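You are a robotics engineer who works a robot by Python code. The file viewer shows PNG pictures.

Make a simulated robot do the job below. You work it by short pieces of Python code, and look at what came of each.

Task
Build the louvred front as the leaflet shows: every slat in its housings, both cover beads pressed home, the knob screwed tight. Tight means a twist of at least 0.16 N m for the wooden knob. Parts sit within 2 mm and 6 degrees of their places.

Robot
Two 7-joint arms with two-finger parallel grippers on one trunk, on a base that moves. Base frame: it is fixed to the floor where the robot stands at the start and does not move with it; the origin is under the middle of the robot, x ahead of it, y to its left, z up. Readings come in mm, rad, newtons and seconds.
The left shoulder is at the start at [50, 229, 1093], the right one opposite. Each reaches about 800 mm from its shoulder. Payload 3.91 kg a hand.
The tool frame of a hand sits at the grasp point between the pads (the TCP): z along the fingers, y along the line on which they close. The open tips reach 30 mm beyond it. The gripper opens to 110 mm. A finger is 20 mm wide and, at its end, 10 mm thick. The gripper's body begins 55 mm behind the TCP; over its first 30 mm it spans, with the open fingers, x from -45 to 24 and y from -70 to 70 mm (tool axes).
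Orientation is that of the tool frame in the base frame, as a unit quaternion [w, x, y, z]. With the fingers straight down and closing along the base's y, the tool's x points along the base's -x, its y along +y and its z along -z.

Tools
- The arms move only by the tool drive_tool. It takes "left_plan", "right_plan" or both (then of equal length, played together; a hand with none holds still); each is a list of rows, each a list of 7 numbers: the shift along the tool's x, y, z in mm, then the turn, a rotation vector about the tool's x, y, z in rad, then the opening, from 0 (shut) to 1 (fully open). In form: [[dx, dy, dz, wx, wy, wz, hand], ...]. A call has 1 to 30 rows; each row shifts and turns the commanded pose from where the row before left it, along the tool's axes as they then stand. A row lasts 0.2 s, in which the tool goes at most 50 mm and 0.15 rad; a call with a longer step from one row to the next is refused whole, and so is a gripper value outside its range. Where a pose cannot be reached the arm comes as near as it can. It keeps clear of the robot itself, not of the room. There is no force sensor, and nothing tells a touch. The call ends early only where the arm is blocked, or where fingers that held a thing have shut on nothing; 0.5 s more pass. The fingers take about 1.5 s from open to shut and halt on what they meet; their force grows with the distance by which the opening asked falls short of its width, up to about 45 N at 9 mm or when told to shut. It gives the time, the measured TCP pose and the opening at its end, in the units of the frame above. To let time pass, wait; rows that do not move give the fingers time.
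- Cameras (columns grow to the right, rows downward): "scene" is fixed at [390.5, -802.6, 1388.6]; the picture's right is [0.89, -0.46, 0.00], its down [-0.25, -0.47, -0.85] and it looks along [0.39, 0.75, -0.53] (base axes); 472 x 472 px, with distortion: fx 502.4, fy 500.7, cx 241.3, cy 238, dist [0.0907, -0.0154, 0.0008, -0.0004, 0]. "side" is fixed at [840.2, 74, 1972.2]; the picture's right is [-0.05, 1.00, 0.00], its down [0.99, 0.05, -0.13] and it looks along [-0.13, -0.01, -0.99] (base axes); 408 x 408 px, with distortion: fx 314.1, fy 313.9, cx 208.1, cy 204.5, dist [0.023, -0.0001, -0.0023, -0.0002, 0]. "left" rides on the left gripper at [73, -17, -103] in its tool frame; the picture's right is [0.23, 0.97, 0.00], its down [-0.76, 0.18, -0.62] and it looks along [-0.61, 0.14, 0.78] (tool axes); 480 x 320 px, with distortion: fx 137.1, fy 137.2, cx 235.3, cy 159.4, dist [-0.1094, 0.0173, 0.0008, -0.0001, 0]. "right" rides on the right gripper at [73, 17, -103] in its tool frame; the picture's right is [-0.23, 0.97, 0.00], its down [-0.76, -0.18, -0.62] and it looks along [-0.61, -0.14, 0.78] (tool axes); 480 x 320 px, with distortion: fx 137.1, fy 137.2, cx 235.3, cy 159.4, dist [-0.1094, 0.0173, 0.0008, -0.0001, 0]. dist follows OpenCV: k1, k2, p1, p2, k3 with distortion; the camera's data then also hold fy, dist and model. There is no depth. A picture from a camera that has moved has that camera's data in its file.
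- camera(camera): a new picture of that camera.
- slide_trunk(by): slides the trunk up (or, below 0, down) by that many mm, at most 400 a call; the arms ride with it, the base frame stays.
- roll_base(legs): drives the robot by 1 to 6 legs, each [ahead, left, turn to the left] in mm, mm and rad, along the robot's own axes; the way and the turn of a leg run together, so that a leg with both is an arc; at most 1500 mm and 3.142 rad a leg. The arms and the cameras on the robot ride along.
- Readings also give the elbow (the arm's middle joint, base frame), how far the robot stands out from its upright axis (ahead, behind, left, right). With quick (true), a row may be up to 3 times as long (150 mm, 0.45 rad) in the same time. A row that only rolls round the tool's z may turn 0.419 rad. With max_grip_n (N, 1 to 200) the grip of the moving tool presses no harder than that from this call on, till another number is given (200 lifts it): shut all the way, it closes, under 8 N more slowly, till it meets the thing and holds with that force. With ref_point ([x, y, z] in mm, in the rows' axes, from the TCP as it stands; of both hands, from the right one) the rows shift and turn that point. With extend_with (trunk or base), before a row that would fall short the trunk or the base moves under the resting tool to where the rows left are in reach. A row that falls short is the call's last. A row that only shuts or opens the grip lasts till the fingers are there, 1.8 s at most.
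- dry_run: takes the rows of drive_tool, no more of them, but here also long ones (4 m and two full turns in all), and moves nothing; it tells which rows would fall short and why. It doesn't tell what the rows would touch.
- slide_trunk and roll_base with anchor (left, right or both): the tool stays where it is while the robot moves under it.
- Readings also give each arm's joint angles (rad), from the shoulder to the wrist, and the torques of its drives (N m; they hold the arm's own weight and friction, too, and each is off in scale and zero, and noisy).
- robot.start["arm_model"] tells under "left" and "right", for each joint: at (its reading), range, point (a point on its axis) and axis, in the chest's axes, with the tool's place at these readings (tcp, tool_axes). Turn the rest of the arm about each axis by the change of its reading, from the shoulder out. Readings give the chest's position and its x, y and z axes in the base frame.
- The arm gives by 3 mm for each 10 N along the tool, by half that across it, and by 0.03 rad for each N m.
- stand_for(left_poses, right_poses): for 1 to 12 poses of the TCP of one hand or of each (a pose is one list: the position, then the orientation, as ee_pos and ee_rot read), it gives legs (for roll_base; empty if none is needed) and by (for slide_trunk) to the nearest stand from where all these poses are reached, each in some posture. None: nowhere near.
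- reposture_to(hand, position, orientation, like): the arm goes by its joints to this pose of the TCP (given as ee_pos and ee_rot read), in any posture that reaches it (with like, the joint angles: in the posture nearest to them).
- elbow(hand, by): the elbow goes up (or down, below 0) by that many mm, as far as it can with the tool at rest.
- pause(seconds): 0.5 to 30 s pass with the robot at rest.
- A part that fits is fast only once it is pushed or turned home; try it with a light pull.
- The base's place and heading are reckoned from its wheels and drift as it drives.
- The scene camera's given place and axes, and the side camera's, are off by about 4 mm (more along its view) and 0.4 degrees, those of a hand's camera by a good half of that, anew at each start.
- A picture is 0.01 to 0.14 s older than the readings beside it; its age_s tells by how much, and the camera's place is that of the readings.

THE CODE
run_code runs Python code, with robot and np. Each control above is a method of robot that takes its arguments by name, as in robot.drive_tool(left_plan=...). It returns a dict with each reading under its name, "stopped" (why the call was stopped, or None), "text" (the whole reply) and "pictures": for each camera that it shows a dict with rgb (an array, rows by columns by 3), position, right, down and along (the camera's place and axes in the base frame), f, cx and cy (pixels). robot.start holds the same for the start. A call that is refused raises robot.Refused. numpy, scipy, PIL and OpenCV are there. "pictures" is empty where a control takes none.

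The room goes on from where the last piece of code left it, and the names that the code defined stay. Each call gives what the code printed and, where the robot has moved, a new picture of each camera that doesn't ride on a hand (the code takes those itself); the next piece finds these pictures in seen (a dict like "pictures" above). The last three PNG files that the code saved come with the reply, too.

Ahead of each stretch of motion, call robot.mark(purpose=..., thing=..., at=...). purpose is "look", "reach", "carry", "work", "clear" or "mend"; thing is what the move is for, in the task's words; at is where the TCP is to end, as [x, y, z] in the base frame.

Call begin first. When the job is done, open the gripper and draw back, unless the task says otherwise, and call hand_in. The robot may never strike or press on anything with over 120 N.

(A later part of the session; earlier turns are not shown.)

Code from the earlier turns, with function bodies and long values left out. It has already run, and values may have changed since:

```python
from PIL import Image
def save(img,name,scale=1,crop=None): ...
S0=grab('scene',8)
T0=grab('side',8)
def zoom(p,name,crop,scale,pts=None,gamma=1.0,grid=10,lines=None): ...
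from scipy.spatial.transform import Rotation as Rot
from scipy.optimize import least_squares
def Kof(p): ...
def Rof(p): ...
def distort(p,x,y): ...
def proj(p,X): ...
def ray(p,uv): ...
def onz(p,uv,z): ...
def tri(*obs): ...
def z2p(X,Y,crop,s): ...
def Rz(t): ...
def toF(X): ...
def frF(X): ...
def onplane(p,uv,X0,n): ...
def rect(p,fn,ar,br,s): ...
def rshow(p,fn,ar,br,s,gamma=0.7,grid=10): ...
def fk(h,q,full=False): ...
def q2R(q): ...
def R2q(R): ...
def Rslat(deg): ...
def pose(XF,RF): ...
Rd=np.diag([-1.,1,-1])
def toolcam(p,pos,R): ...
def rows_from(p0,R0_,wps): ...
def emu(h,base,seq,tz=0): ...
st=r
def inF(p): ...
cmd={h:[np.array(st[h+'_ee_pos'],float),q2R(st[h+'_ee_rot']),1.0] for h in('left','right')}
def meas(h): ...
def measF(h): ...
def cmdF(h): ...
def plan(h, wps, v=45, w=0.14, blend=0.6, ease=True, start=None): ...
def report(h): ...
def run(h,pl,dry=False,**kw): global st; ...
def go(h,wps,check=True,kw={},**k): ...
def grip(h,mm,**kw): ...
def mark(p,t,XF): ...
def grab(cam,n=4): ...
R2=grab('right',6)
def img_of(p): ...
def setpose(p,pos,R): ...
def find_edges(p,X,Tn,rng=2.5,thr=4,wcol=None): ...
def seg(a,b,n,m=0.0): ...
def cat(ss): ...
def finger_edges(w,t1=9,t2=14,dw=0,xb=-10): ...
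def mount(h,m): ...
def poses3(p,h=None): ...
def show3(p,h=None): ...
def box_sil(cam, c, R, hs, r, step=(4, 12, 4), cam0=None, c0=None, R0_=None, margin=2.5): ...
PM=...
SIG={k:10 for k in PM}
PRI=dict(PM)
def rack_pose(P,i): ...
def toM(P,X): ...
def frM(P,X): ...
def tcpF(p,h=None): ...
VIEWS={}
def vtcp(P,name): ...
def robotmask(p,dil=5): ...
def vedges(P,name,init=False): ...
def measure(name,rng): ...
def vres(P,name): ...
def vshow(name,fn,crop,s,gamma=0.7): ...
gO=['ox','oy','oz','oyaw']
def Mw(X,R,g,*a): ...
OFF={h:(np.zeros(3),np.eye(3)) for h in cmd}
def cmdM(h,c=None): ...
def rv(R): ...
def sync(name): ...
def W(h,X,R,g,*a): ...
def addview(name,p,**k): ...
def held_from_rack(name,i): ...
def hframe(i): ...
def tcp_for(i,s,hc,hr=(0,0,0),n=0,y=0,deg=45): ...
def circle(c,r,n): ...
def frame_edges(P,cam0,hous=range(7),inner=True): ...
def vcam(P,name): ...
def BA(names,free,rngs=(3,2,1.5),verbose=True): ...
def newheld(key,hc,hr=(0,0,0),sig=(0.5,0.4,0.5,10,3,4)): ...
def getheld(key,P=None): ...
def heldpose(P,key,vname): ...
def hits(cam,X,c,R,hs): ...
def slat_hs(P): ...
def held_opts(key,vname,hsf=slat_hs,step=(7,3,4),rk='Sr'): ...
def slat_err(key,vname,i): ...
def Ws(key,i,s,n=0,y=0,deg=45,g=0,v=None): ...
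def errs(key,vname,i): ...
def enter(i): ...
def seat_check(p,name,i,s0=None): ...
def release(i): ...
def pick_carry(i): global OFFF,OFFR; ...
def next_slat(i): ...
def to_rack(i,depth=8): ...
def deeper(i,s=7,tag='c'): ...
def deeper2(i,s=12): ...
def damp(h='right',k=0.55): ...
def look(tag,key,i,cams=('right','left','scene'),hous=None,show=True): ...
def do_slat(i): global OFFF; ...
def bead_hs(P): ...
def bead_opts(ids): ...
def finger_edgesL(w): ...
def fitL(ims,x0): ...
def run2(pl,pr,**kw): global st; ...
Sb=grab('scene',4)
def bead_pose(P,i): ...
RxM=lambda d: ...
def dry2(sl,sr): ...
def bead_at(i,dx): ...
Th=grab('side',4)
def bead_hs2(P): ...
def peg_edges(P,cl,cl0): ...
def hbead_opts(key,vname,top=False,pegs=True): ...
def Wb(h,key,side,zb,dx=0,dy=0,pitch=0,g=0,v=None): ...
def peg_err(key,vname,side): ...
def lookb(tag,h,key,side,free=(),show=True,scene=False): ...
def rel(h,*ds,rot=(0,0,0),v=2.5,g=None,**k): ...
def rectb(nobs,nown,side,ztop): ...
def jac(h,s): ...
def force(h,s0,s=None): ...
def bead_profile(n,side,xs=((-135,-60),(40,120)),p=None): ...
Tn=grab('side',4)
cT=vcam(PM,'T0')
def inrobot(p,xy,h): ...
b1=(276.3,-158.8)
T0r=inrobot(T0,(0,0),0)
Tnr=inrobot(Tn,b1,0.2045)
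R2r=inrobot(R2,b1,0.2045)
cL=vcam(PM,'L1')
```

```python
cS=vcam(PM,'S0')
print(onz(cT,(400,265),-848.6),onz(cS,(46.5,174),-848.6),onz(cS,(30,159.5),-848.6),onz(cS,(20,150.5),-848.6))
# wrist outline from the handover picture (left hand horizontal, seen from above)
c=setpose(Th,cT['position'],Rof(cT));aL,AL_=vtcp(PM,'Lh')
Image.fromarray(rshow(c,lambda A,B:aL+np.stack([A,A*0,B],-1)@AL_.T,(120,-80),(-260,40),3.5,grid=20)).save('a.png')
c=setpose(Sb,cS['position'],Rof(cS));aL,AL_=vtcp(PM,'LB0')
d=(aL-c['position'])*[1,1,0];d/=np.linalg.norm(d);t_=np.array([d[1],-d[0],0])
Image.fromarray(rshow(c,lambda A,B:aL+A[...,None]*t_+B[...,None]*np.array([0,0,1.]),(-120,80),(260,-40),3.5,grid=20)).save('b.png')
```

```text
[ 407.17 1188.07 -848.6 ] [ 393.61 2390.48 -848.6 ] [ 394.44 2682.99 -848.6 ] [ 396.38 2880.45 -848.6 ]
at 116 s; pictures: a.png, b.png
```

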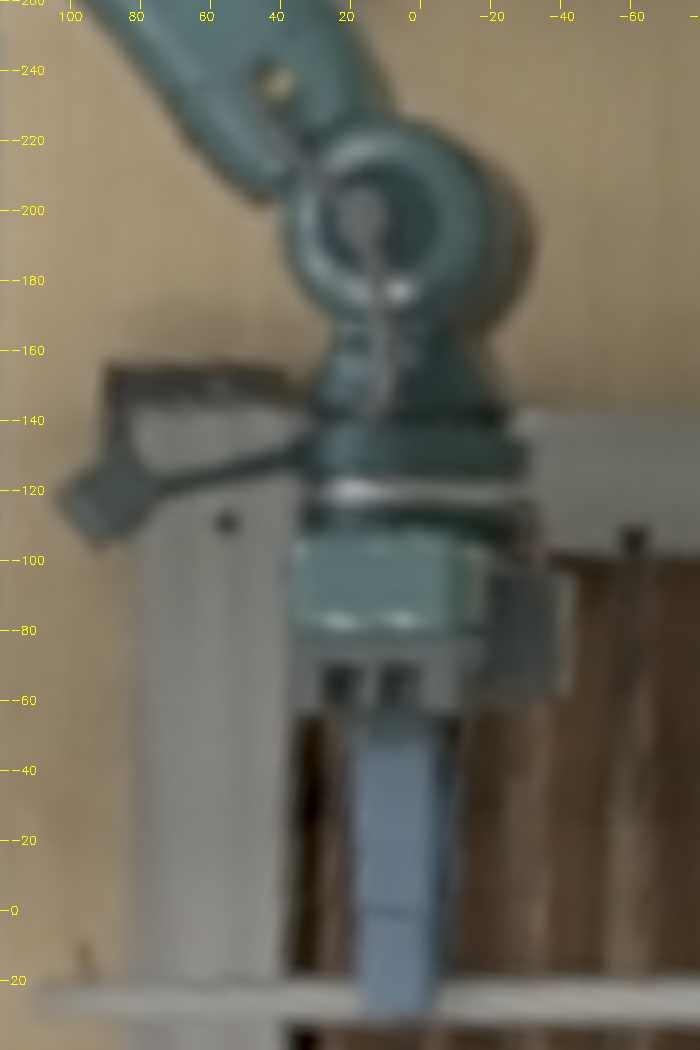

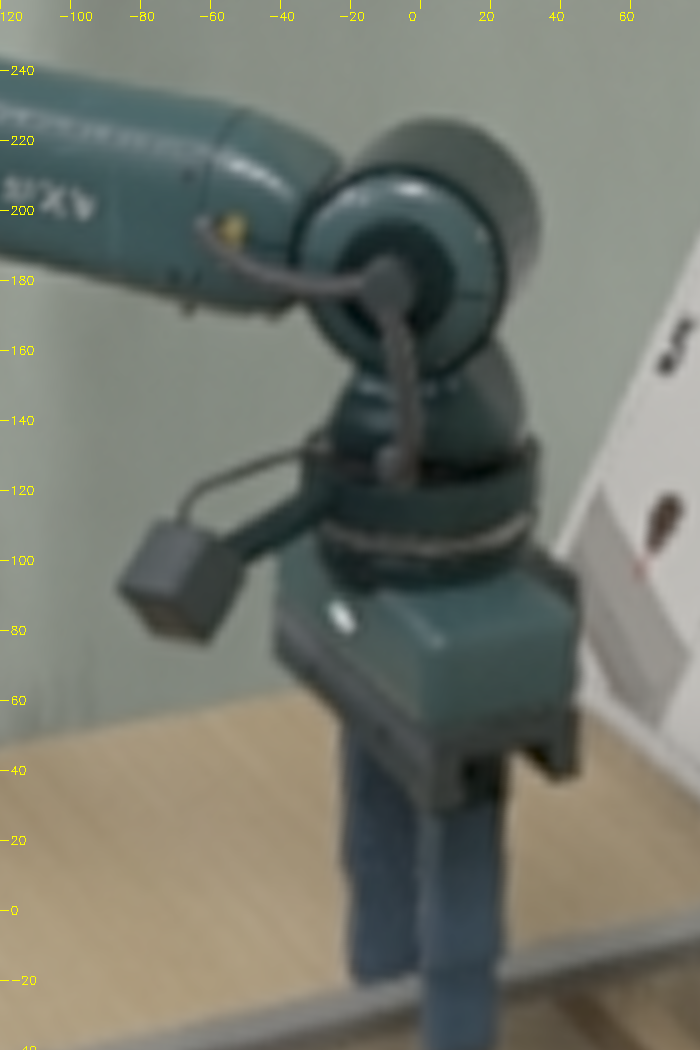

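```python
a,A=cmdM('left')
p0=plan('left',[Mw(a+[0,0,-3],A,0)],ease=False);p0.append((p0[-1][0],p0[-1][1],30/110))
p1=plan('left',[Mw(a+[0,0,22],A,34,15),W('left',[-40,150,125],Rd,70,30)],start=p0[-1])
mark('clear','second cover bead',frM(PM,[-40,150,125]))
t=run('left',p0+p1,dry=True);assert 'every row' in t,t
r=run('left',p0+p1)
mark('reach','knob',frM(PM,[337.8,-127.3,-8]))
r=go('right',[W('right',[95,-135,95],Rd,56,25)])
Rk0=grab('right',6);Lk0=grab('left',6);Tk0=grab('side',4)
dth=np.radians(44.5);vv=Rz(-dth/2)[:2,:2]@np.array([55,0.])/(np.sin(dth/2)/(dth/2))
s_before=st
r=robot.roll_base(legs=[[float(vv[0]),float(vv[1]),float(dth)]],anchor='right');st=r;print(r['text'])
report('right')
zoom(Tk0,'a.png',(135,150,260,290),7,gamma=0.7)
```

```text
left t 118.0 F [-44.38 149.91 112.37] err [-1.01 -1.71  0.03] rot mrad [ 5.92 -5.98 -0.27] w 69.7 stop None
   q [1.553, 0.86, -1.375, 1.864, -1.532, 1.749, -2.149] tq [18.41, 1.34, 6.61, -2.22, 0.23, 0.0, -0.05] chest z 1093.1
{"left joints allow a turn about the tool's z of": [0.698, -5.061]}
right t 120.2 F [  91.06 -132.67   99.97] err [0.22 0.25 0.96] rot mrad [-1.79  0.19  1.07] w 55.6 stop None
   q [1.689, 0.208, -1.651, 1.019, -1.442, 1.587, -2.323] tq [15.38, 0.18, 4.55, 0.0, -0.01, -0.06, -0.03] chest z 1092.8
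{"right joints allow a turn about the tool's z of": [5.411, -0.524]}
time: 127.0
left_ee_pos: [406.4, 336.4, 957.1]
left_ee_rot: [-0.001, -0.458, 0.889, 0.002]
left_width: 69.7
left_joint angles: [1.557, 0.859, -1.374, 1.861, -1.529, 1.754, -2.149]
left_joint torques: [17.93, 1.58, 6.37, -1.72, 0.11, -0.09, -0.04]
left_elbow: [114.1, 328.2, 1094.3]
right_ee_pos: [856.4, -121.5, 943.8]
right_ee_rot: [0.001, -0.091, 0.996, -0.003]
right_width: 55.6
right_joint angles: [1.799, 1.627, -1.639, 2.117, -1.499, 1.719, -1.862]
right_joint torques: [4.41, -2.89, 5.18, -0.14, 0.08, 0.07, -0.05]
right_elbow: [803.9, -412.2, 1090.8]
trunk travel left (down, up): [-311.0, 192.0]
robot x, y, heading: [328.4, -153.3, 0.963]
stands out: [489.0, 295.0, 517.0, 600.0]
chest position: [330.3, -147.9, 1091.1]
chest axes: [[0.5701, 0.8216, -0.0001], [-0.8216, 0.5701, 0.0], [0.0, 0.0001, 1.0]]
right t 127.0 F [  90.73 -142.91   98.77] err [-0.11 -9.99 -0.24] rot mrad [ -6.19  -3.38 -11.06] w 55.6 stop None
   q [1.799, 1.627, -1.639, 2.117, -1.499, 1.719, -1.862] tq [4.41, -2.89, 5.18, -0.14, 0.08, 0.07, -0.05] chest z 1091.1
at 127 s; pictures: scene, side, a.png
```

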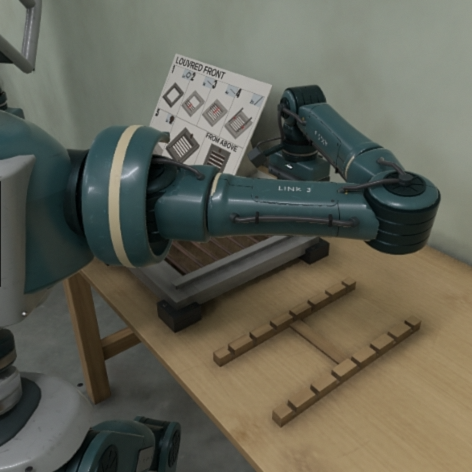

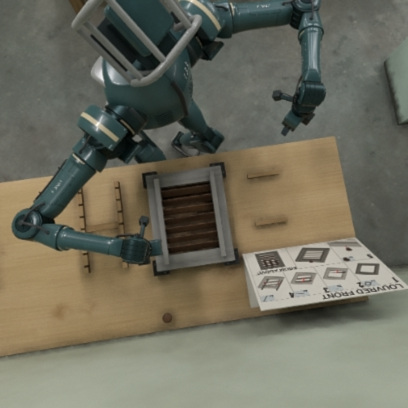

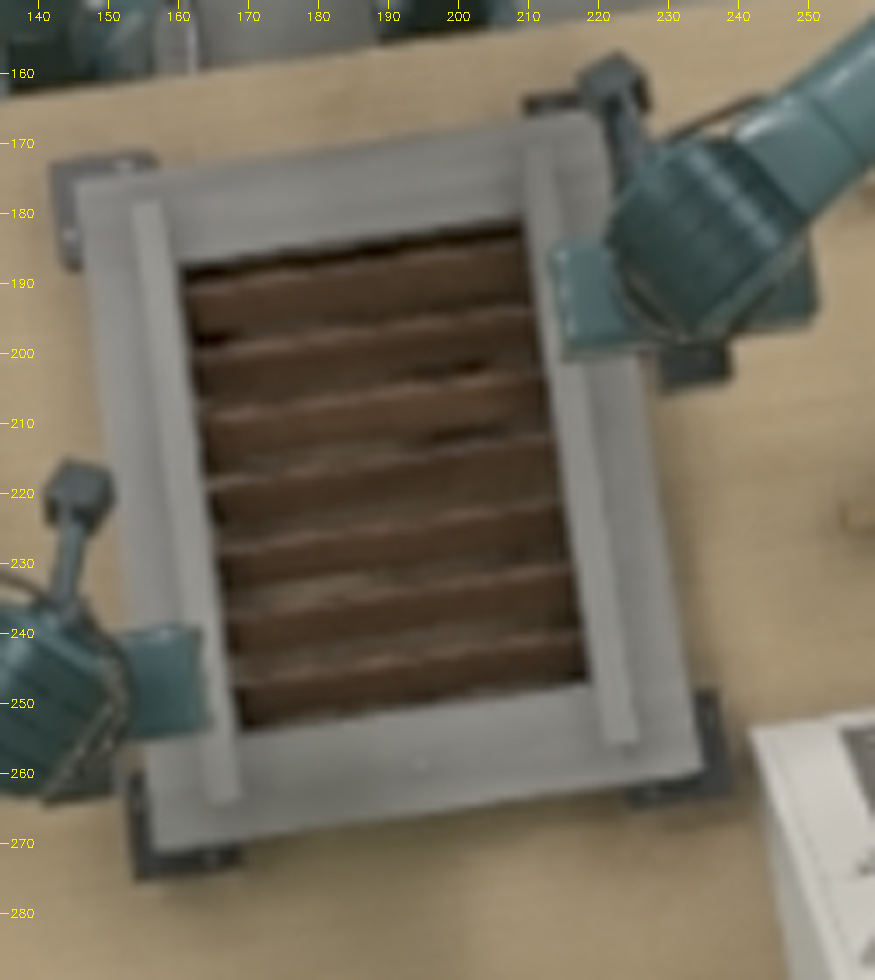

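```python
for h in cmd: cmd[h]=[*meas(h),cmd[h][2]]
Rk1=grab('right',6);show3(Rk1)
def done_edges(P,name,c,init):
    v=VIEWS[name];ao,bo,ai=P['ao'],P['bo'],P['ai'];ss=[]
    for s in(-1,1):
        ss+=[seg([s*ao,-bo,0],[s*ao,bo,0],34,6),seg([-ao,s*bo,0],[ao,s*bo,0],40,6),seg([s*ai,-88,0],[s*ai,88,0],22,8)]
        for e in(-1,1):
            ss+=[seg([-154,s*P['hy']+e*8.7,9],[154,s*P['hy']+e*8.7,9],30,4),seg([e*154.6,s*P['hy']-9,9],[e*154.6,s*P['hy']+9,9],4,3)]
    return cat(ss)
addview('Rk0',Rk0,frame=False,extra=done_edges);BA(['Rk0'],[],(3,2,1.3));print(vtcp(PM,'Rk0')[0])
PMold=dict(PM)
addview('Rk1',Rk1,frame=False,extra=done_edges)
Image.fromarray(np.vstack([vshow('Rk0',None,(100,0,480,200),3.5),vshow('Rk1',None,(100,0,480,200),3.5)])).save('a.png')
```

```text
ee [  90.73 -142.91   98.77] [ 0. -0.  0.]
cam [  89.14 -142.31  100.03] [ 1.48  1.71 -2.17]
fk [  90.95 -141.98   99.42] [ 0.88  2.36 -2.02]
cmd [  90.73 -142.91   98.77] [ 0. -0.  0.]
{'Rk0': (145, 0.38)}
Rk0_0=-1.86(0.23) Rk0_1=-0.55(0.10) Rk0_2=-0.44(0.25) Rk0_3=1.08(0.97) Rk0_4=4.81(1.24) Rk0_5=-0.08(0.70)
[  94.12 -135.68   95.56]
at 127 s; pictures: a.png
```

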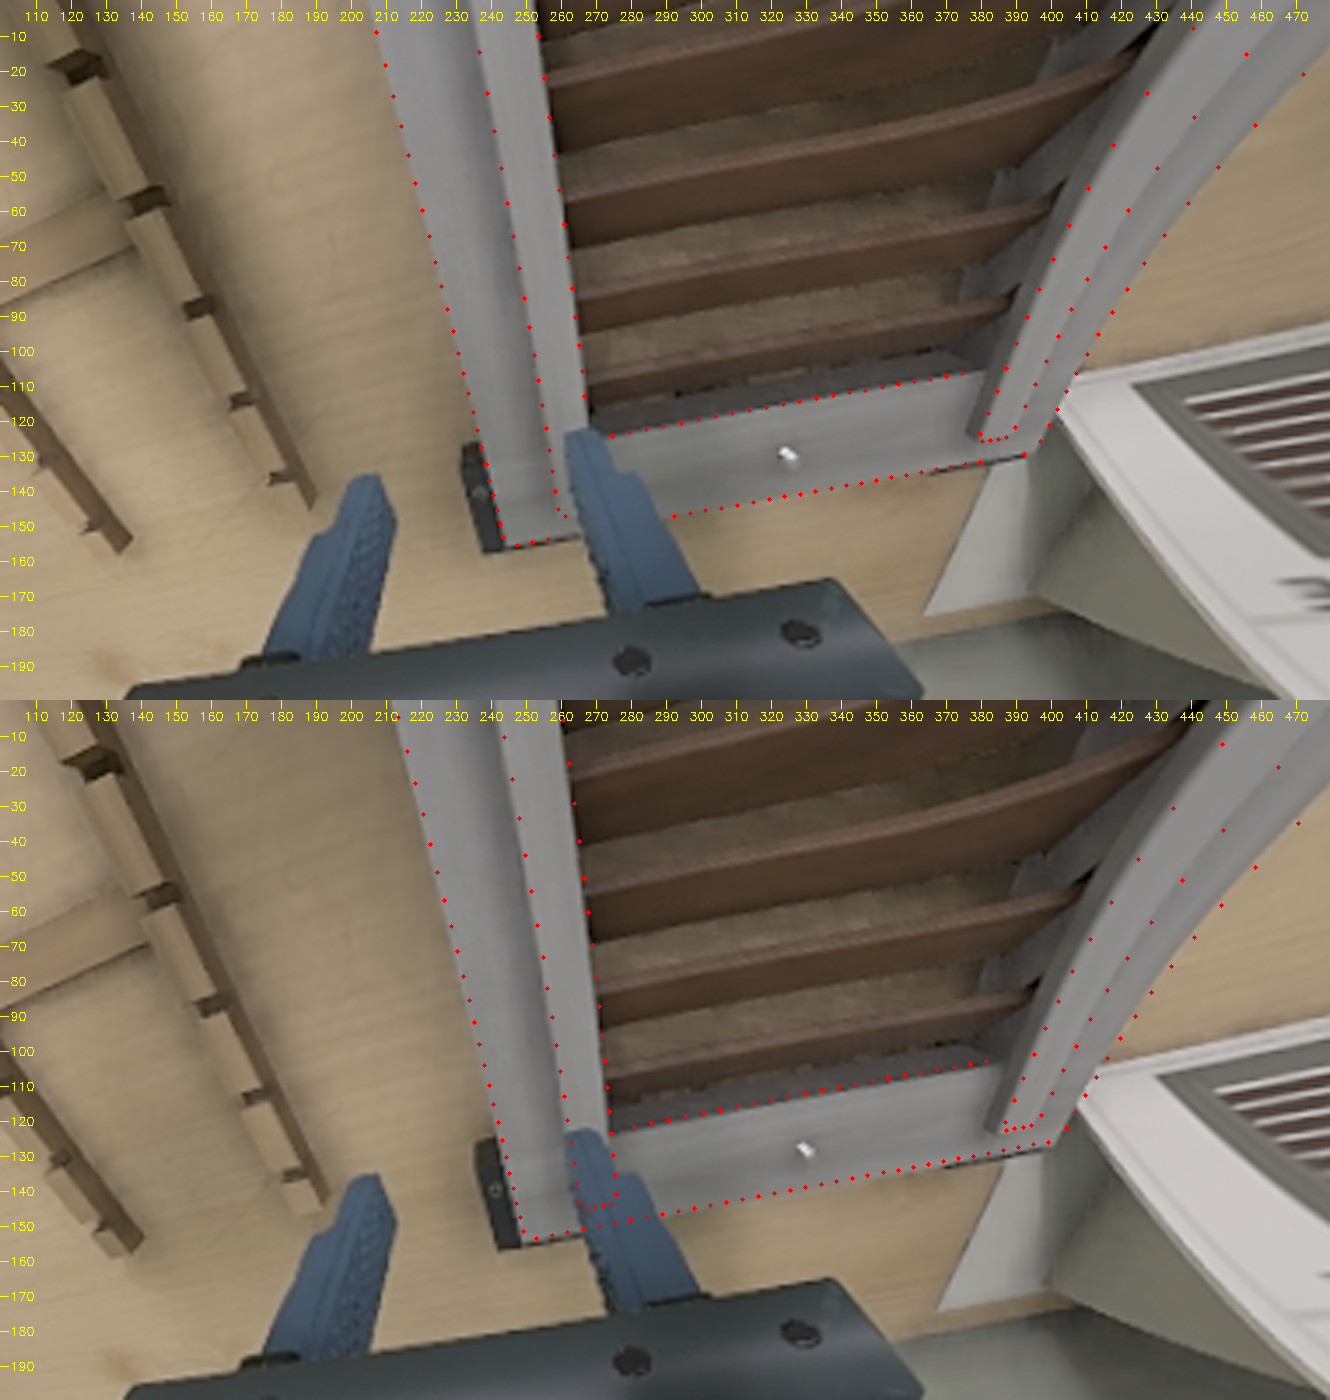

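```python
for k in gO: PRI[k]=PM[k]
SIG['oz']=0.5
BA(['Rk1'],gO,(3,2,1.3));sync('Rk1')
KN=np.array([337.8,-127.3,-48.5])
r=go('right',[W('right',[275,KN[1],45],Rd,56,32),W('right',[315,KN[1],12],Rd,56,11)])
Rk2=grab('right',6);addview('Rk2',Rk2,frame=False,extra=done_edges)
c=vcam(PM,'Rk2');print(vtcp(PM,'Rk2')[0])
pts=np.vstack([proj(c,circle(KN+[0,0,z],r_,24)[0]) for z,r_ in((0,10),(23,16))])
zoom(Rk2,'a.png',(100,0,400,200),4,gamma=0.7,pts=pts);zoom(Rk2,'b.png',(200,105,280,170),14,gamma=0.6)
```

```text
{'Rk1': (136, 0.38)}
ox=-2.68(0.63) oy=0.85(0.55) oz=3.60(0.38) oyaw=-3.05(2.32) Rk1_0=-0.01(0.50) Rk1_1=0.00(0.50) Rk1_2=0.02(0.38) Rk1_3=0.79(1.02) Rk1_4=1.40(1.34) Rk1_5=0.05(2.19)
tcp [  93.16 -143.11   95.82] off [-0.69  0.37  0.65] [ 1.56  2.6  -1.25]
right t 129.7 F [ 312.41 -128.96   15.47] err [-0.21 -1.18  0.52] rot mrad [ 3.77  4.38 -8.1 ] w 55.6 stop None
   q [1.56, 1.127, -1.721, 0.998, -1.487, 1.435, -2.501] tq [10.44, 0.14, 4.72, 0.22, 0.01, -0.05, -0.02] chest z 1092.7
{"right joints allow a turn about the tool's z of": [5.411, -0.349]}
[ 315.32 -127.8    11.18]
at 130 s; pictures: scene, side, a.png, b.png
```

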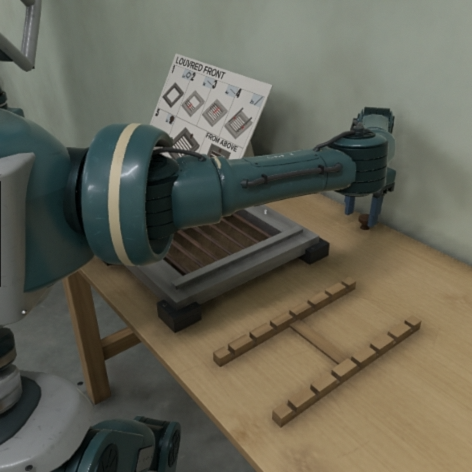

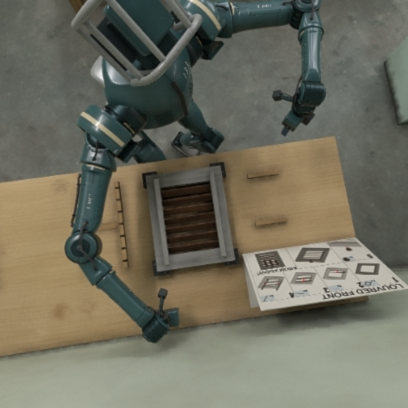

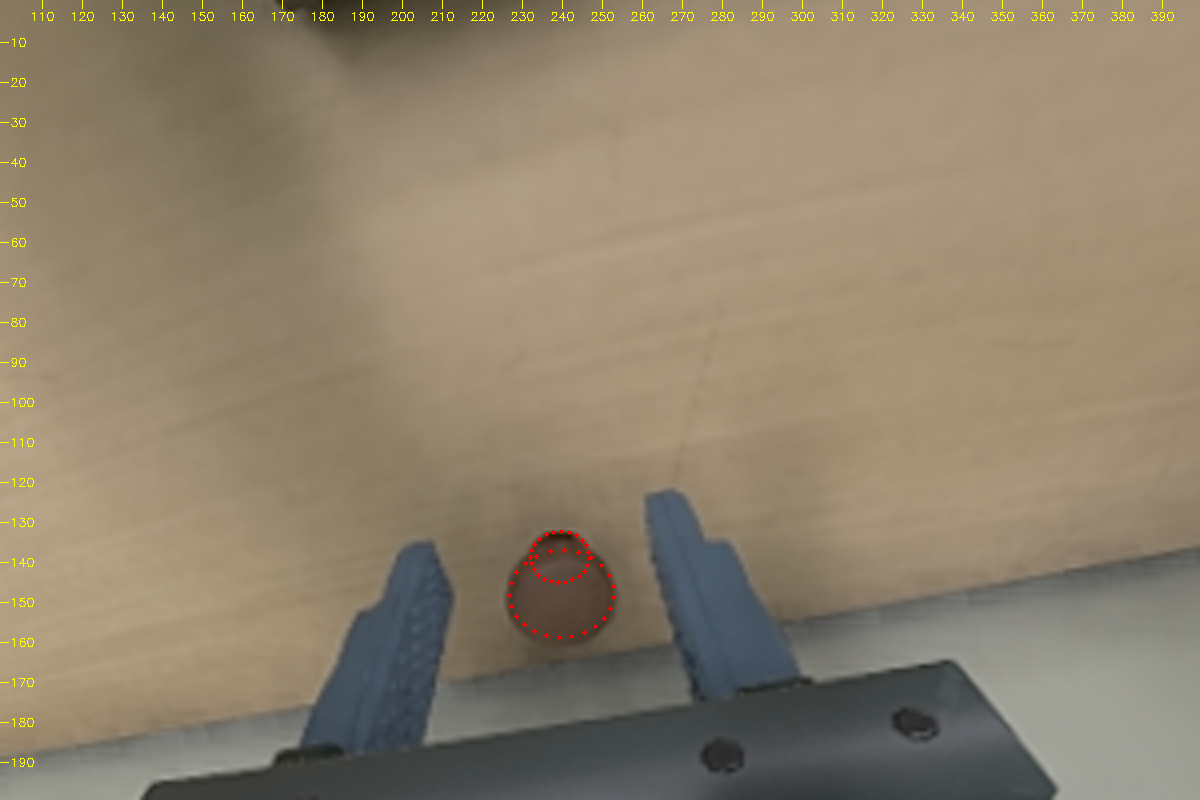

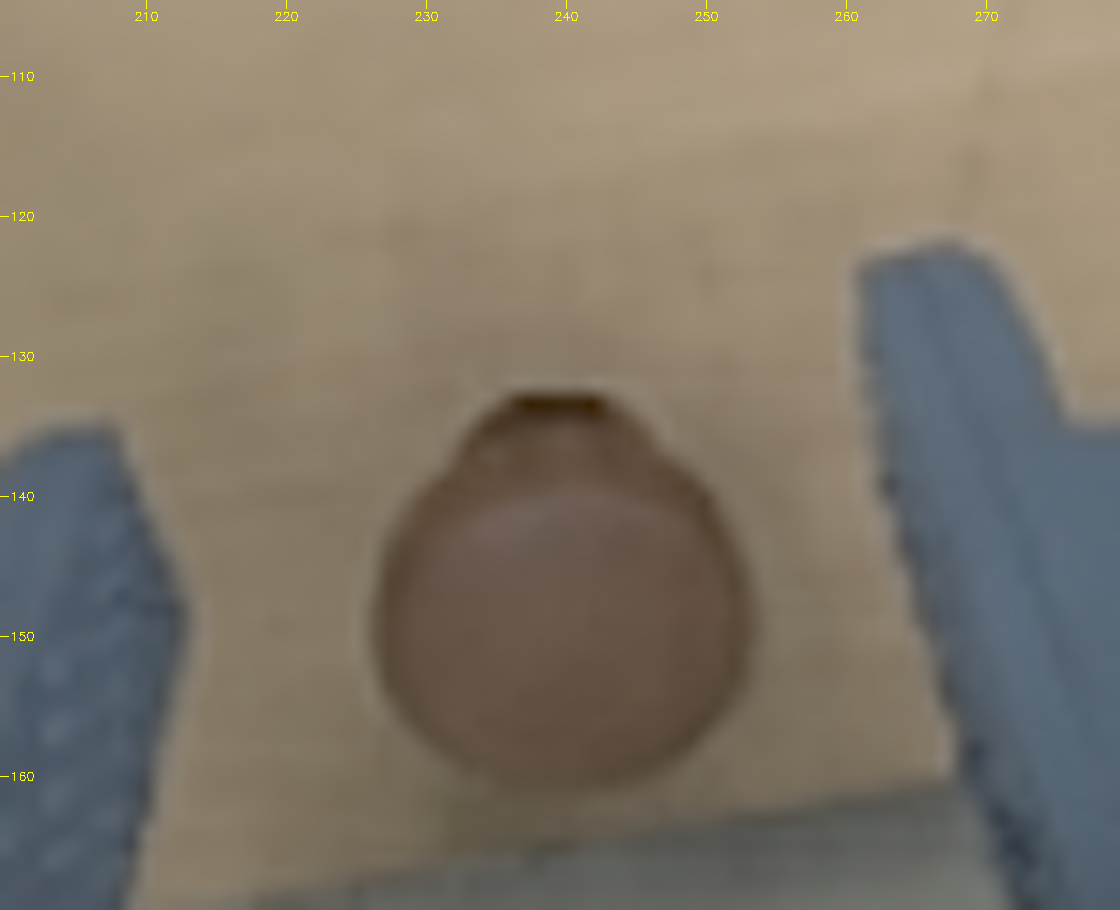

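```python
def knob_edges(cam,base,up,sh=(9.8,16.3,18.5,25.5)):
    rf,rh,z0,z1=sh;d=cam-base;d=d-up*(d@up);d/=np.linalg.norm(d);n=np.cross(up,d);ss=[]
    for r_,z,angs in((rf,0.3,np.linspace(-50,50,9)),(rh-0.8,z0,[-80,-70,-60,-50,50,60,70,80]),(rh,z1,np.linspace(100,260,17))):
        a=np.radians(angs)[:,None];ss.append((base+up*z+r_*(np.cos(a)*d+np.sin(a)*n),-np.sin(a)*d+np.cos(a)*n))
    return cat(ss)
def fit_knob(c,base,up=np.array([0,0,1.]),ax=np.eye(3)[:2],sel=None):
    x=np.zeros(2);rm=robotmask(c,3)
    for rng in(2.5,1.5,1.2):
        E=lambda x:knob_edges(c['position'],base+x@ax,up)
        uv,n,ok,m=find_edges(c,*E(x),rng=rng,thr=8);ok&=~rm[uv[:,1].round().astype(int),uv[:,0].round().astype(int)]
        if sel is not None: ok&=sel
        s=least_squares(lambda x:((proj(c,E(x)[0])-uv)*n).sum(1)[ok]/0.2,x,loss='soft_l1');x=s.x
    print('knob',base+x@ax,'res',np.round(s.fun*0.2,1));return base+x@ax,proj(c,E(x)[0][ok])
K2,_=fit_knob(c,KN);sync('Rk2')
r=go('right',[W('right',K2+[0,0,40],Rd,48,7)])
Rk3=grab('right',6);addview('Rk3',Rk3,frame=False,extra=done_edges);c=vcam(PM,'Rk3');sync('Rk3')
K3,pts=fit_knob(c,K2);a,A=vtcp(PM,'Rk3');print('in tool',A.T@(K3-a),rv(A@Rd.T))
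zoom(Rk3,'b.png',(195,95,275,160),14,gamma=0.6,pts=pts)
Sk3=grab('scene',4);zoom(Sk3,'a.png',(330,150,410,240),10,gamma=0.7)
```

```text
knob [ 337.22 -127.5   -48.5 ] res [-0.4 -0.3 -0.2  0.1  0.2 -0.1 -0.2 -0.1 -0.2 -0.7 -0.2 -0.3 -0.3 -0.1 -0.3 -0.6 -0.6 -0.4 -0.8 -0.8 -0.9 -1.  -1.1 -1.2 -0.9 -1.  -0.8 -0.4]
tcp [ 315.32 -127.8    11.18] off [-0.37 -0.14 -0.17] [ 2.51  4.07 -6.88]
right t 131.5 F [ 334.13 -125.46   -3.33] err [-0.4   2.08  1.4 ] rot mrad [ 0.33  2.27 -3.58] w 47.6 stop None
   q [1.504, 1.028, -1.714, 0.798, -1.461, 1.403, -2.613] tq [11.3, 1.42, 3.79, -0.08, 0.04, 0.01, -0.01] chest z 1092.7
{"right joints allow a turn about the tool's z of": [5.585, -0.349]}
tcp [ 337.3  -126.2    -7.49] off [-0.3   1.17  0.84] [-1.19  1.55 -2.81]
knob [ 336.31 -126.82  -48.5 ] res [-0.2 -0.1  0.2  0.1  0.2  0.   0.1 -0.3 -0.5 -0.4 -0.2 -0.2  0.  -0.  -0.  -0.3 -0.8 -1.1 -1.  -1.  -0.5 -0.2]
in tool [ 1.1  -0.46 41.  ] [-3.7  -2.51  4.08]
at 132 s; pictures: scene, side, b.png, a.png
```

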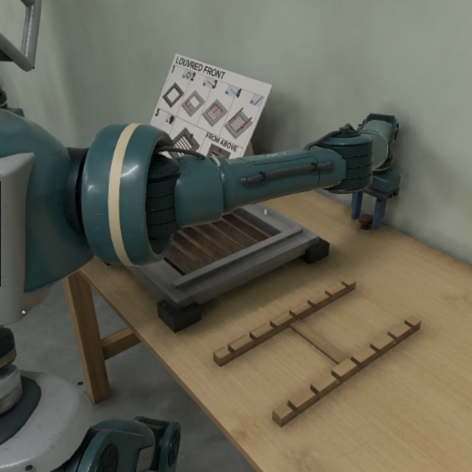

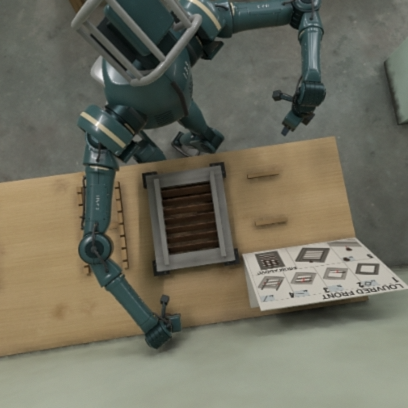

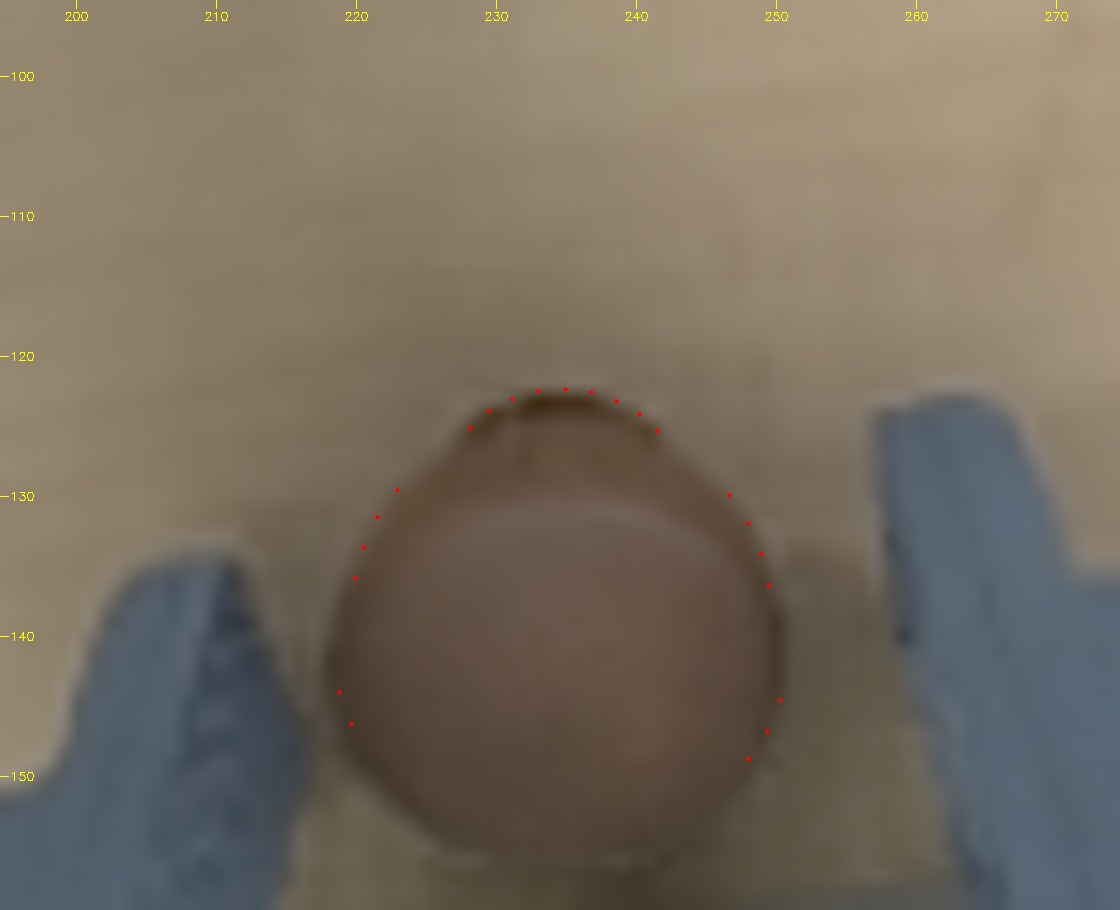

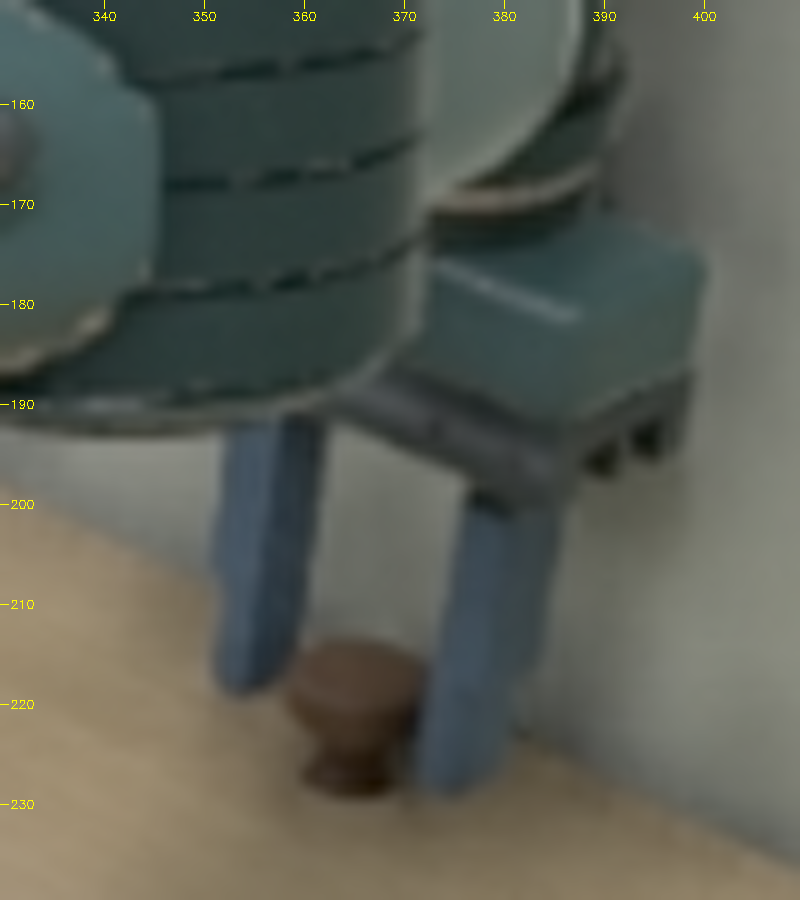

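```python
r=grip('right',0,max_grip_n=25);assert 28<r['right_width']<37
def knob_edges(cam,base,up,sh=(10,17,18.5,26)):
    rf,rh,z0,z1=sh;d=cam-base;d=d-up*(d@up);d/=np.linalg.norm(d);n=np.cross(up,d);ss=[]
    for r_,z,angs in((rf,0.3,np.linspace(-40,40,9)),(rh-1.2,z0,[-80,-70,-60,-50,50,60,70,80]),(rh,z1,np.linspace(100,260,17))):
        a=np.radians(angs)[:,None];ss.append((base+up*z+r_*(np.cos(a)*d+np.sin(a)*n),-np.sin(a)*d+np.cos(a)*n))
    return cat(ss)
def knob_in_tool(n,zt=41):
    a,A=vtcp(PM,n);K,pts=fit_knob(vcam(PM,n),a+A@[0.8,0,zt],-A[:,2],A.T[:2]);kt=A.T@(K-a);print('in tool',kt);return kt,pts
Rk4=grab('right',6);addview('Rk4',Rk4,frame=False,extra=done_edges);sync('Rk4');kt,_=knob_in_tool('Rk4')
ST=np.array([147.4,0,0]);AK=Rz(np.radians(52))@Rd
a,A=cmdM('right');OFF['right']=(np.array([-0.4,0.4,0.4]),Rot.from_rotvec(np.array([1,2.5,-3.])/1000).as_matrix())
wps=[Mw(a+[-2,0,15],A,0,12),Mw(a+[-50,10,75],A,0,25),W('right',ST+[0,0,42]-AK@kt,AK,0,30),W('right',ST+[0,0,16]-AK@kt,AK,0,8)]
mark('carry','knob',frM(PM,ST+[0,0,45]))
r=go('right',wps)
def lookk(n,show=True):
    p=grab('right',6);addview(n,p,frame=False,extra=done_edges,mask=[[(205,115),(262,115),(275,185),(195,185)]])
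    BA([n],[],(3,2,1.3),2);sync(n);k,pts=knob_in_tool(n);a,A=vtcp(PM,n);print('base - stud',a+A@kt-ST,'tilt',1000*(A[:2,2]))
    s=grab('scene',4)
    if show:
        vshow(n,'a.png',(40,0,440,200),3.5)
        zoom(p,'b.png',(195,95,275,160),10,gamma=0.6,pts=pts);zoom(s,'c.png',(235,170,295,230),12,gamma=0.7)
    return p,s
lookk('Rk5');
```

```text
right t 132.8 F [ 334.11 -125.56   -3.33] err [-0.42  1.98  1.4 ] rot mrad [ 0.33  2.27 -3.58] w 32.0 stop None
   q [1.506, 1.03, -1.714, 0.799, -1.461, 1.403, -2.613] tq [10.97, 0.57, 3.79, -0.15, 0.07, 0.03, -0.06] chest z 1092.7
{"right joints allow a turn about the tool's z of": [5.585, -0.349]}
tcp [ 337.32 -126.35   -7.34] off [-0.27  1.02  0.99] [-0.96  1.22 -3.14]
knob [ 336.73 -126.36  -48.35] res [-0.3 -0.1 -0.1 -0.   0.1 -0.  -0.1 -0.1 -0.3 -0.5 -0.2 -0.1 -0.1 -0.1 -0.2 -0.1 -0.6 -0.6 -0.8 -0.7 -0.8 -0.4 -0.1  0.1]
in tool [ 0.71  0.13 41.  ]
right t 136.3 F [146.28   0.16  61.47] err [ 0.61 -0.32  1.27] rot mrad [-0.38  6.25 -2.83] w 32.0 stop None
   q [1.682, 1.124, -1.696, 1.709, -1.524, 1.541, -2.698] tq [9.93, -1.1, 5.82, 0.12, 0.02, -0.03, -0.05] chest z 1090.7
{"right joints allow a turn about the tool's z of": [5.585, -0.175]}
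{'Rk5': (118, 0.34)}
tcp [148.24  -0.21  58.98] off [-0.1  -0.29  2.38] [-0.32  4.45 -2.22]
knob [147.82  -0.84  17.98] res [-0.4 -0.3 -0.3 -0.1  0.  -0.1 -0.1 -0.1 -0.2 -0.5 -0.1 -0.2 -0.1 -0.2  0.1 -0.4 -0.8 -0.6 -0.9 -0.7 -0.9 -0.7 -0.4 -0.2 -0. ]
in tool [ 0.65 -0.09 41.  ]
base - stud [ 0.22 -0.75 17.98] tilt [-1.95 -1.32]
at 136 s; pictures: scene, side, a.png, b.png, c.png
```

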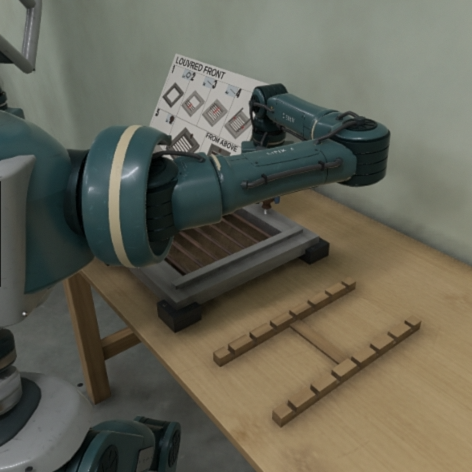

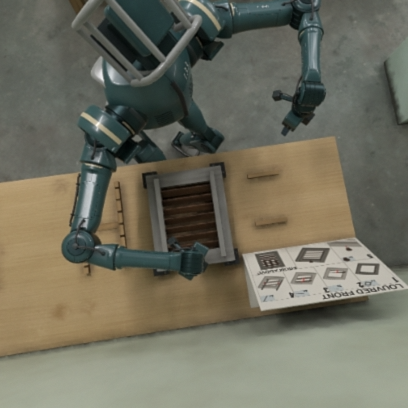

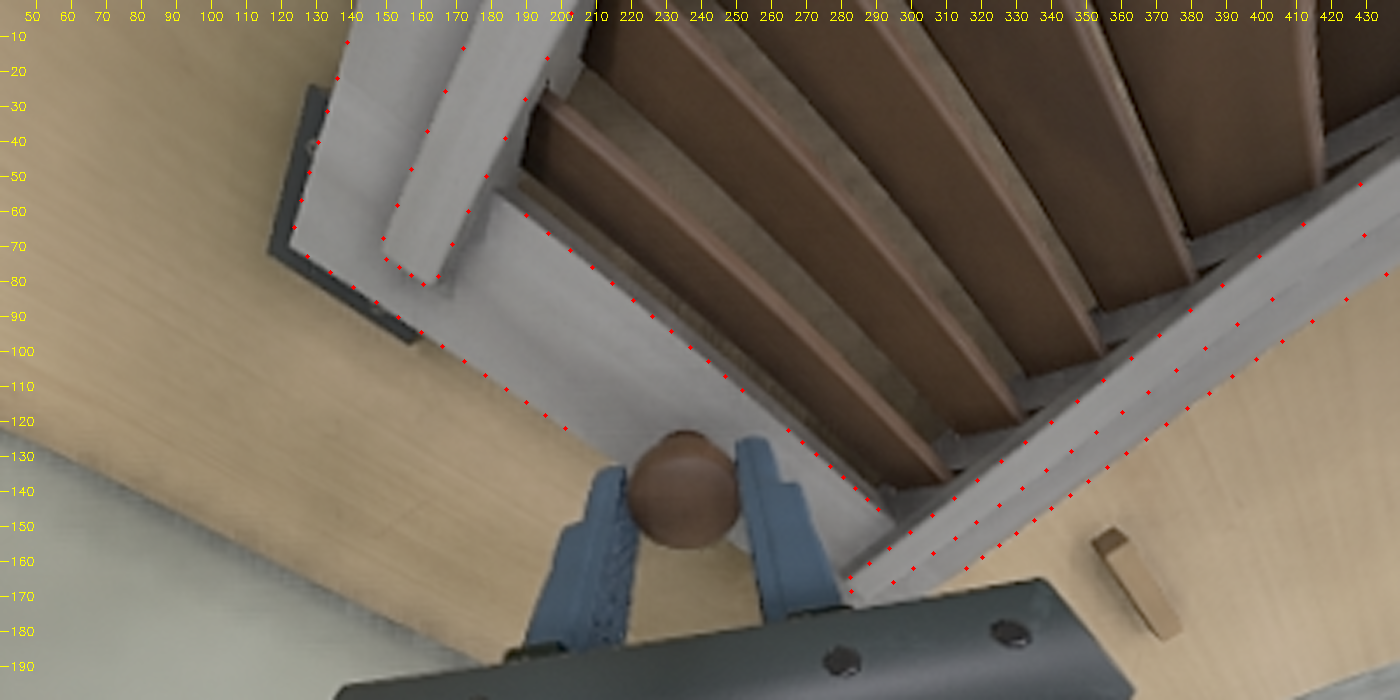

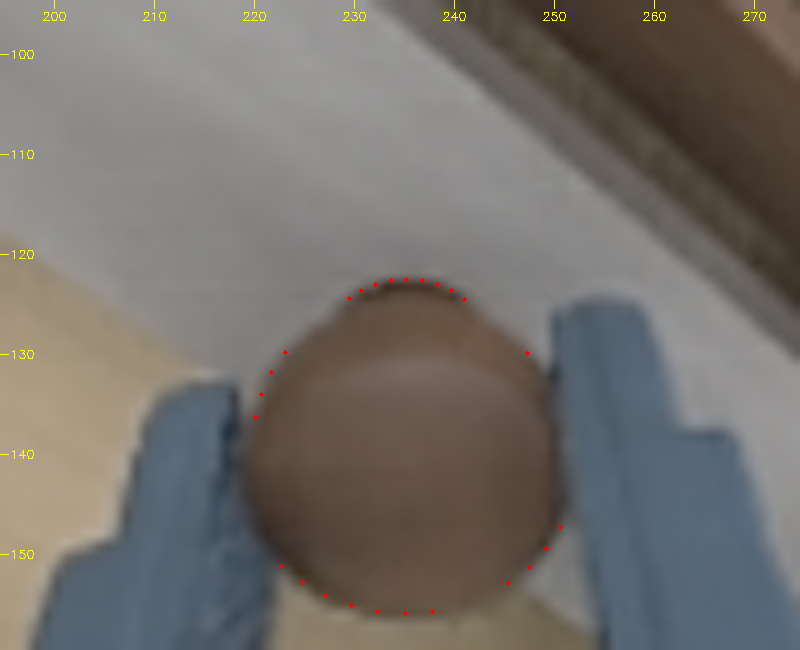

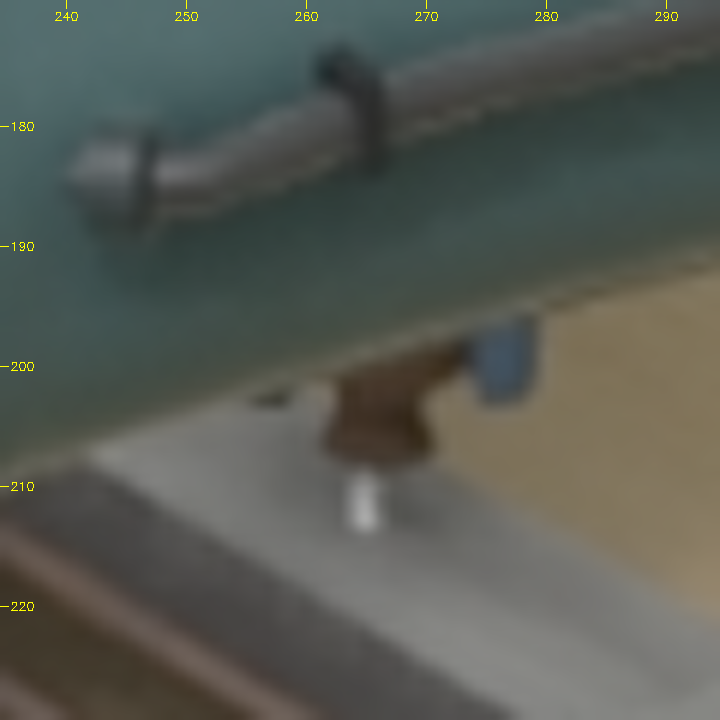

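```python
def scene_k(s,fn='c.png'):
    c=setpose(s,cS['position'],Rof(cS));d=(ST-c['position'])*[1,1,0];d/=np.linalg.norm(d);t_=np.array([d[1],-d[0],0])
    a=rshow(c,lambda A,B:ST+A[...,None]*t_+B[...,None]*np.array([0,0,1.]),(-30,30),(45,-12),12,gamma=0.7,grid=5)
    if fn: Image.fromarray(a).save(fn)
    return a
r=rel('right',[-0.25,0.75,-6.5])
p,s=lookk('Rk6');scene_k(s);
```

```text
right t 137.3 F [147.55   2.45  56.17] err [2.13 1.22 2.47] rot mrad [-1.56  3.68 -2.83] w 32.0 stop None
   q [1.67, 1.119, -1.7, 1.705, -1.532, 1.527, -2.697] tq [8.93, -1.39, 5.37, -0.04, 0.06, -0.13, -0.11] chest z 1090.7
{"right joints allow a turn about the tool's z of": [5.585, -0.175]}
{'Rk6': (112, 0.37)}
tcp [148.37   1.46  52.18] off [0.27 0.63 2.08] [-0.15  3.19 -3.07]
knob [148.01   0.96  11.18] res [-0.4 -0.3 -0.3 -0.2 -0.1 -0.2 -0.1 -0.2 -0.3 -0.4 -0.1 -0.2 -0.2  0.1 -0.5 -0.8 -0.5 -0.8 -0.6 -0.8 -1.  -1.1 -0.4 -0.3 -0.1  0.1]
in tool [ 0.56 -0.02 41.  ]
base - stud [ 0.39  0.93 11.18] tilt [-0.69 -1.15]
at 137 s; pictures: scene, side, a.png, b.png, c.png
```

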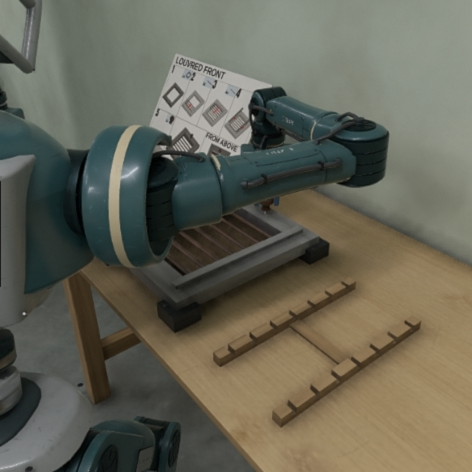

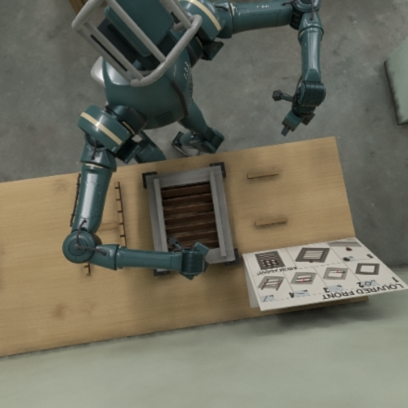

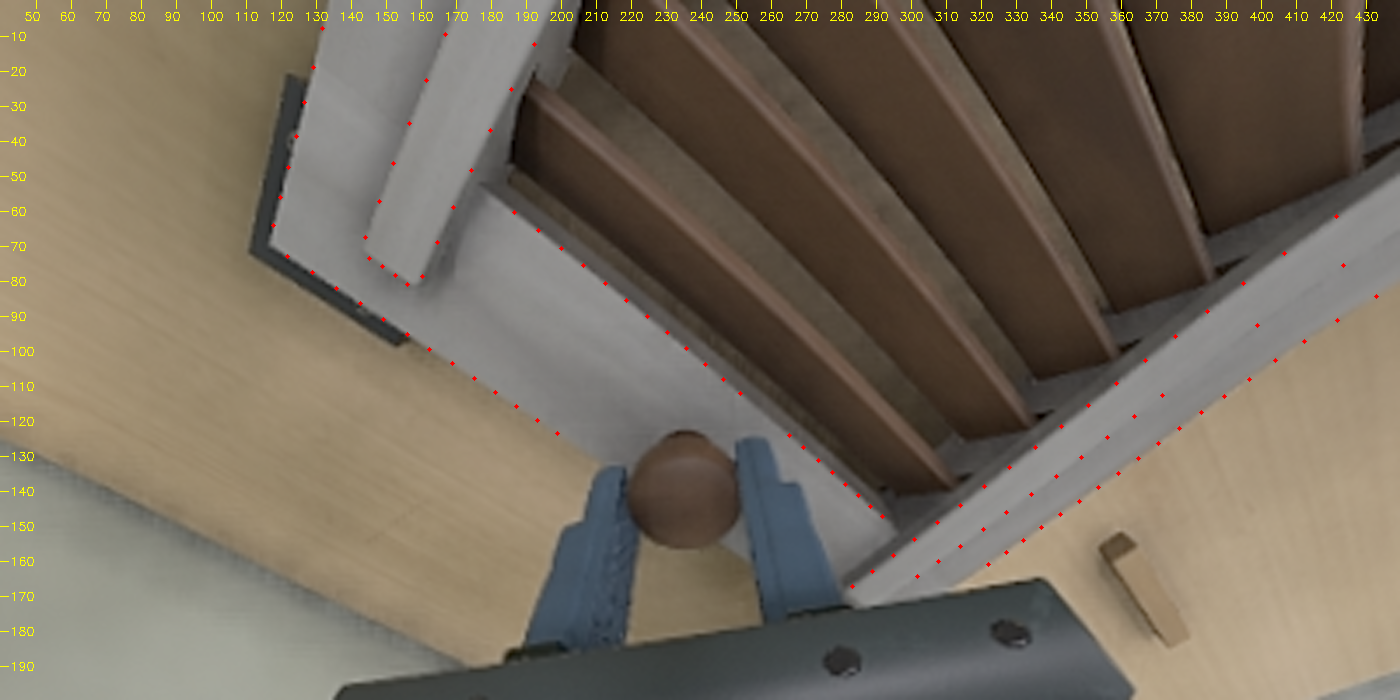

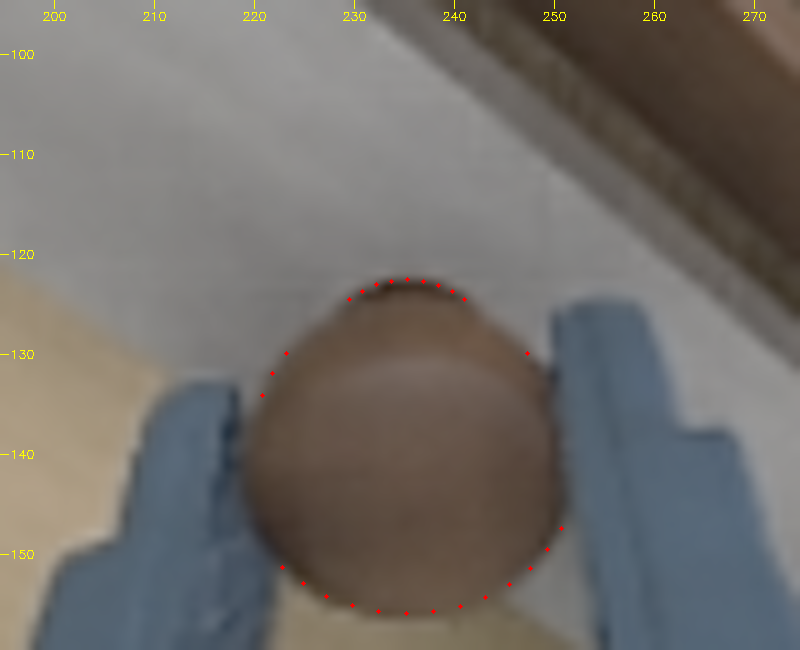

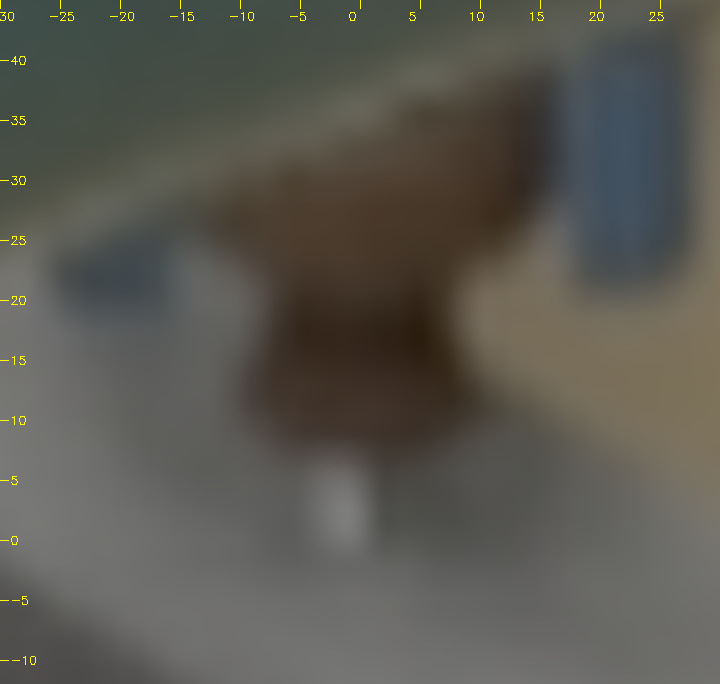

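```python
sfree=st
r=rel('right',[-0.4,-0.6,-0.7],[-0.4,-0.6,-5.5],v=2);force('right',sfree)
p,s=lookk('Rk7');scene_k(s);
```

```text
right t 138.6 F [145.45   1.14  50.17] err [0.44 0.51 1.97] rot mrad [-5.31  2.29 -4.54] w 32.0 stop None
   q [1.658, 1.122, -1.705, 1.712, -1.541, 1.515, -2.693] tq [9.71, -1.9, 6.17, 0.72, 0.29, -0.66, -0.08] chest z 1090.6
{"right joints allow a turn about the tool's z of": [5.585, -0.175]}
   wrench applied [-2.77  0.06  1.02  0.55 -0.42 -0.03]
{'Rk7': (105, 0.3)}
tcp [147.27  -0.15  45.34] off [-0.43 -0.38  0.74] [-3.12  1.71 -3.35]
knob [147.01  -0.77   4.34] res [-0.5 -0.3 -0.3 -0.2 -0.1 -0.2 -0.2 -0.2 -0.3 -0.5 -0.2 -0.2 -0.2  0.  -0.5 -0.8 -0.5 -0.8 -0.6 -0.7 -0.7 -0.7 -0.5 -0.3 -0.2  0. ]
in tool [ 0.53 -0.05 41.  ]
base - stud [-0.64 -0.8   4.34] tilt [ 0.79 -4.12]
at 139 s; pictures: scene, side, a.png, b.png, c.png
```

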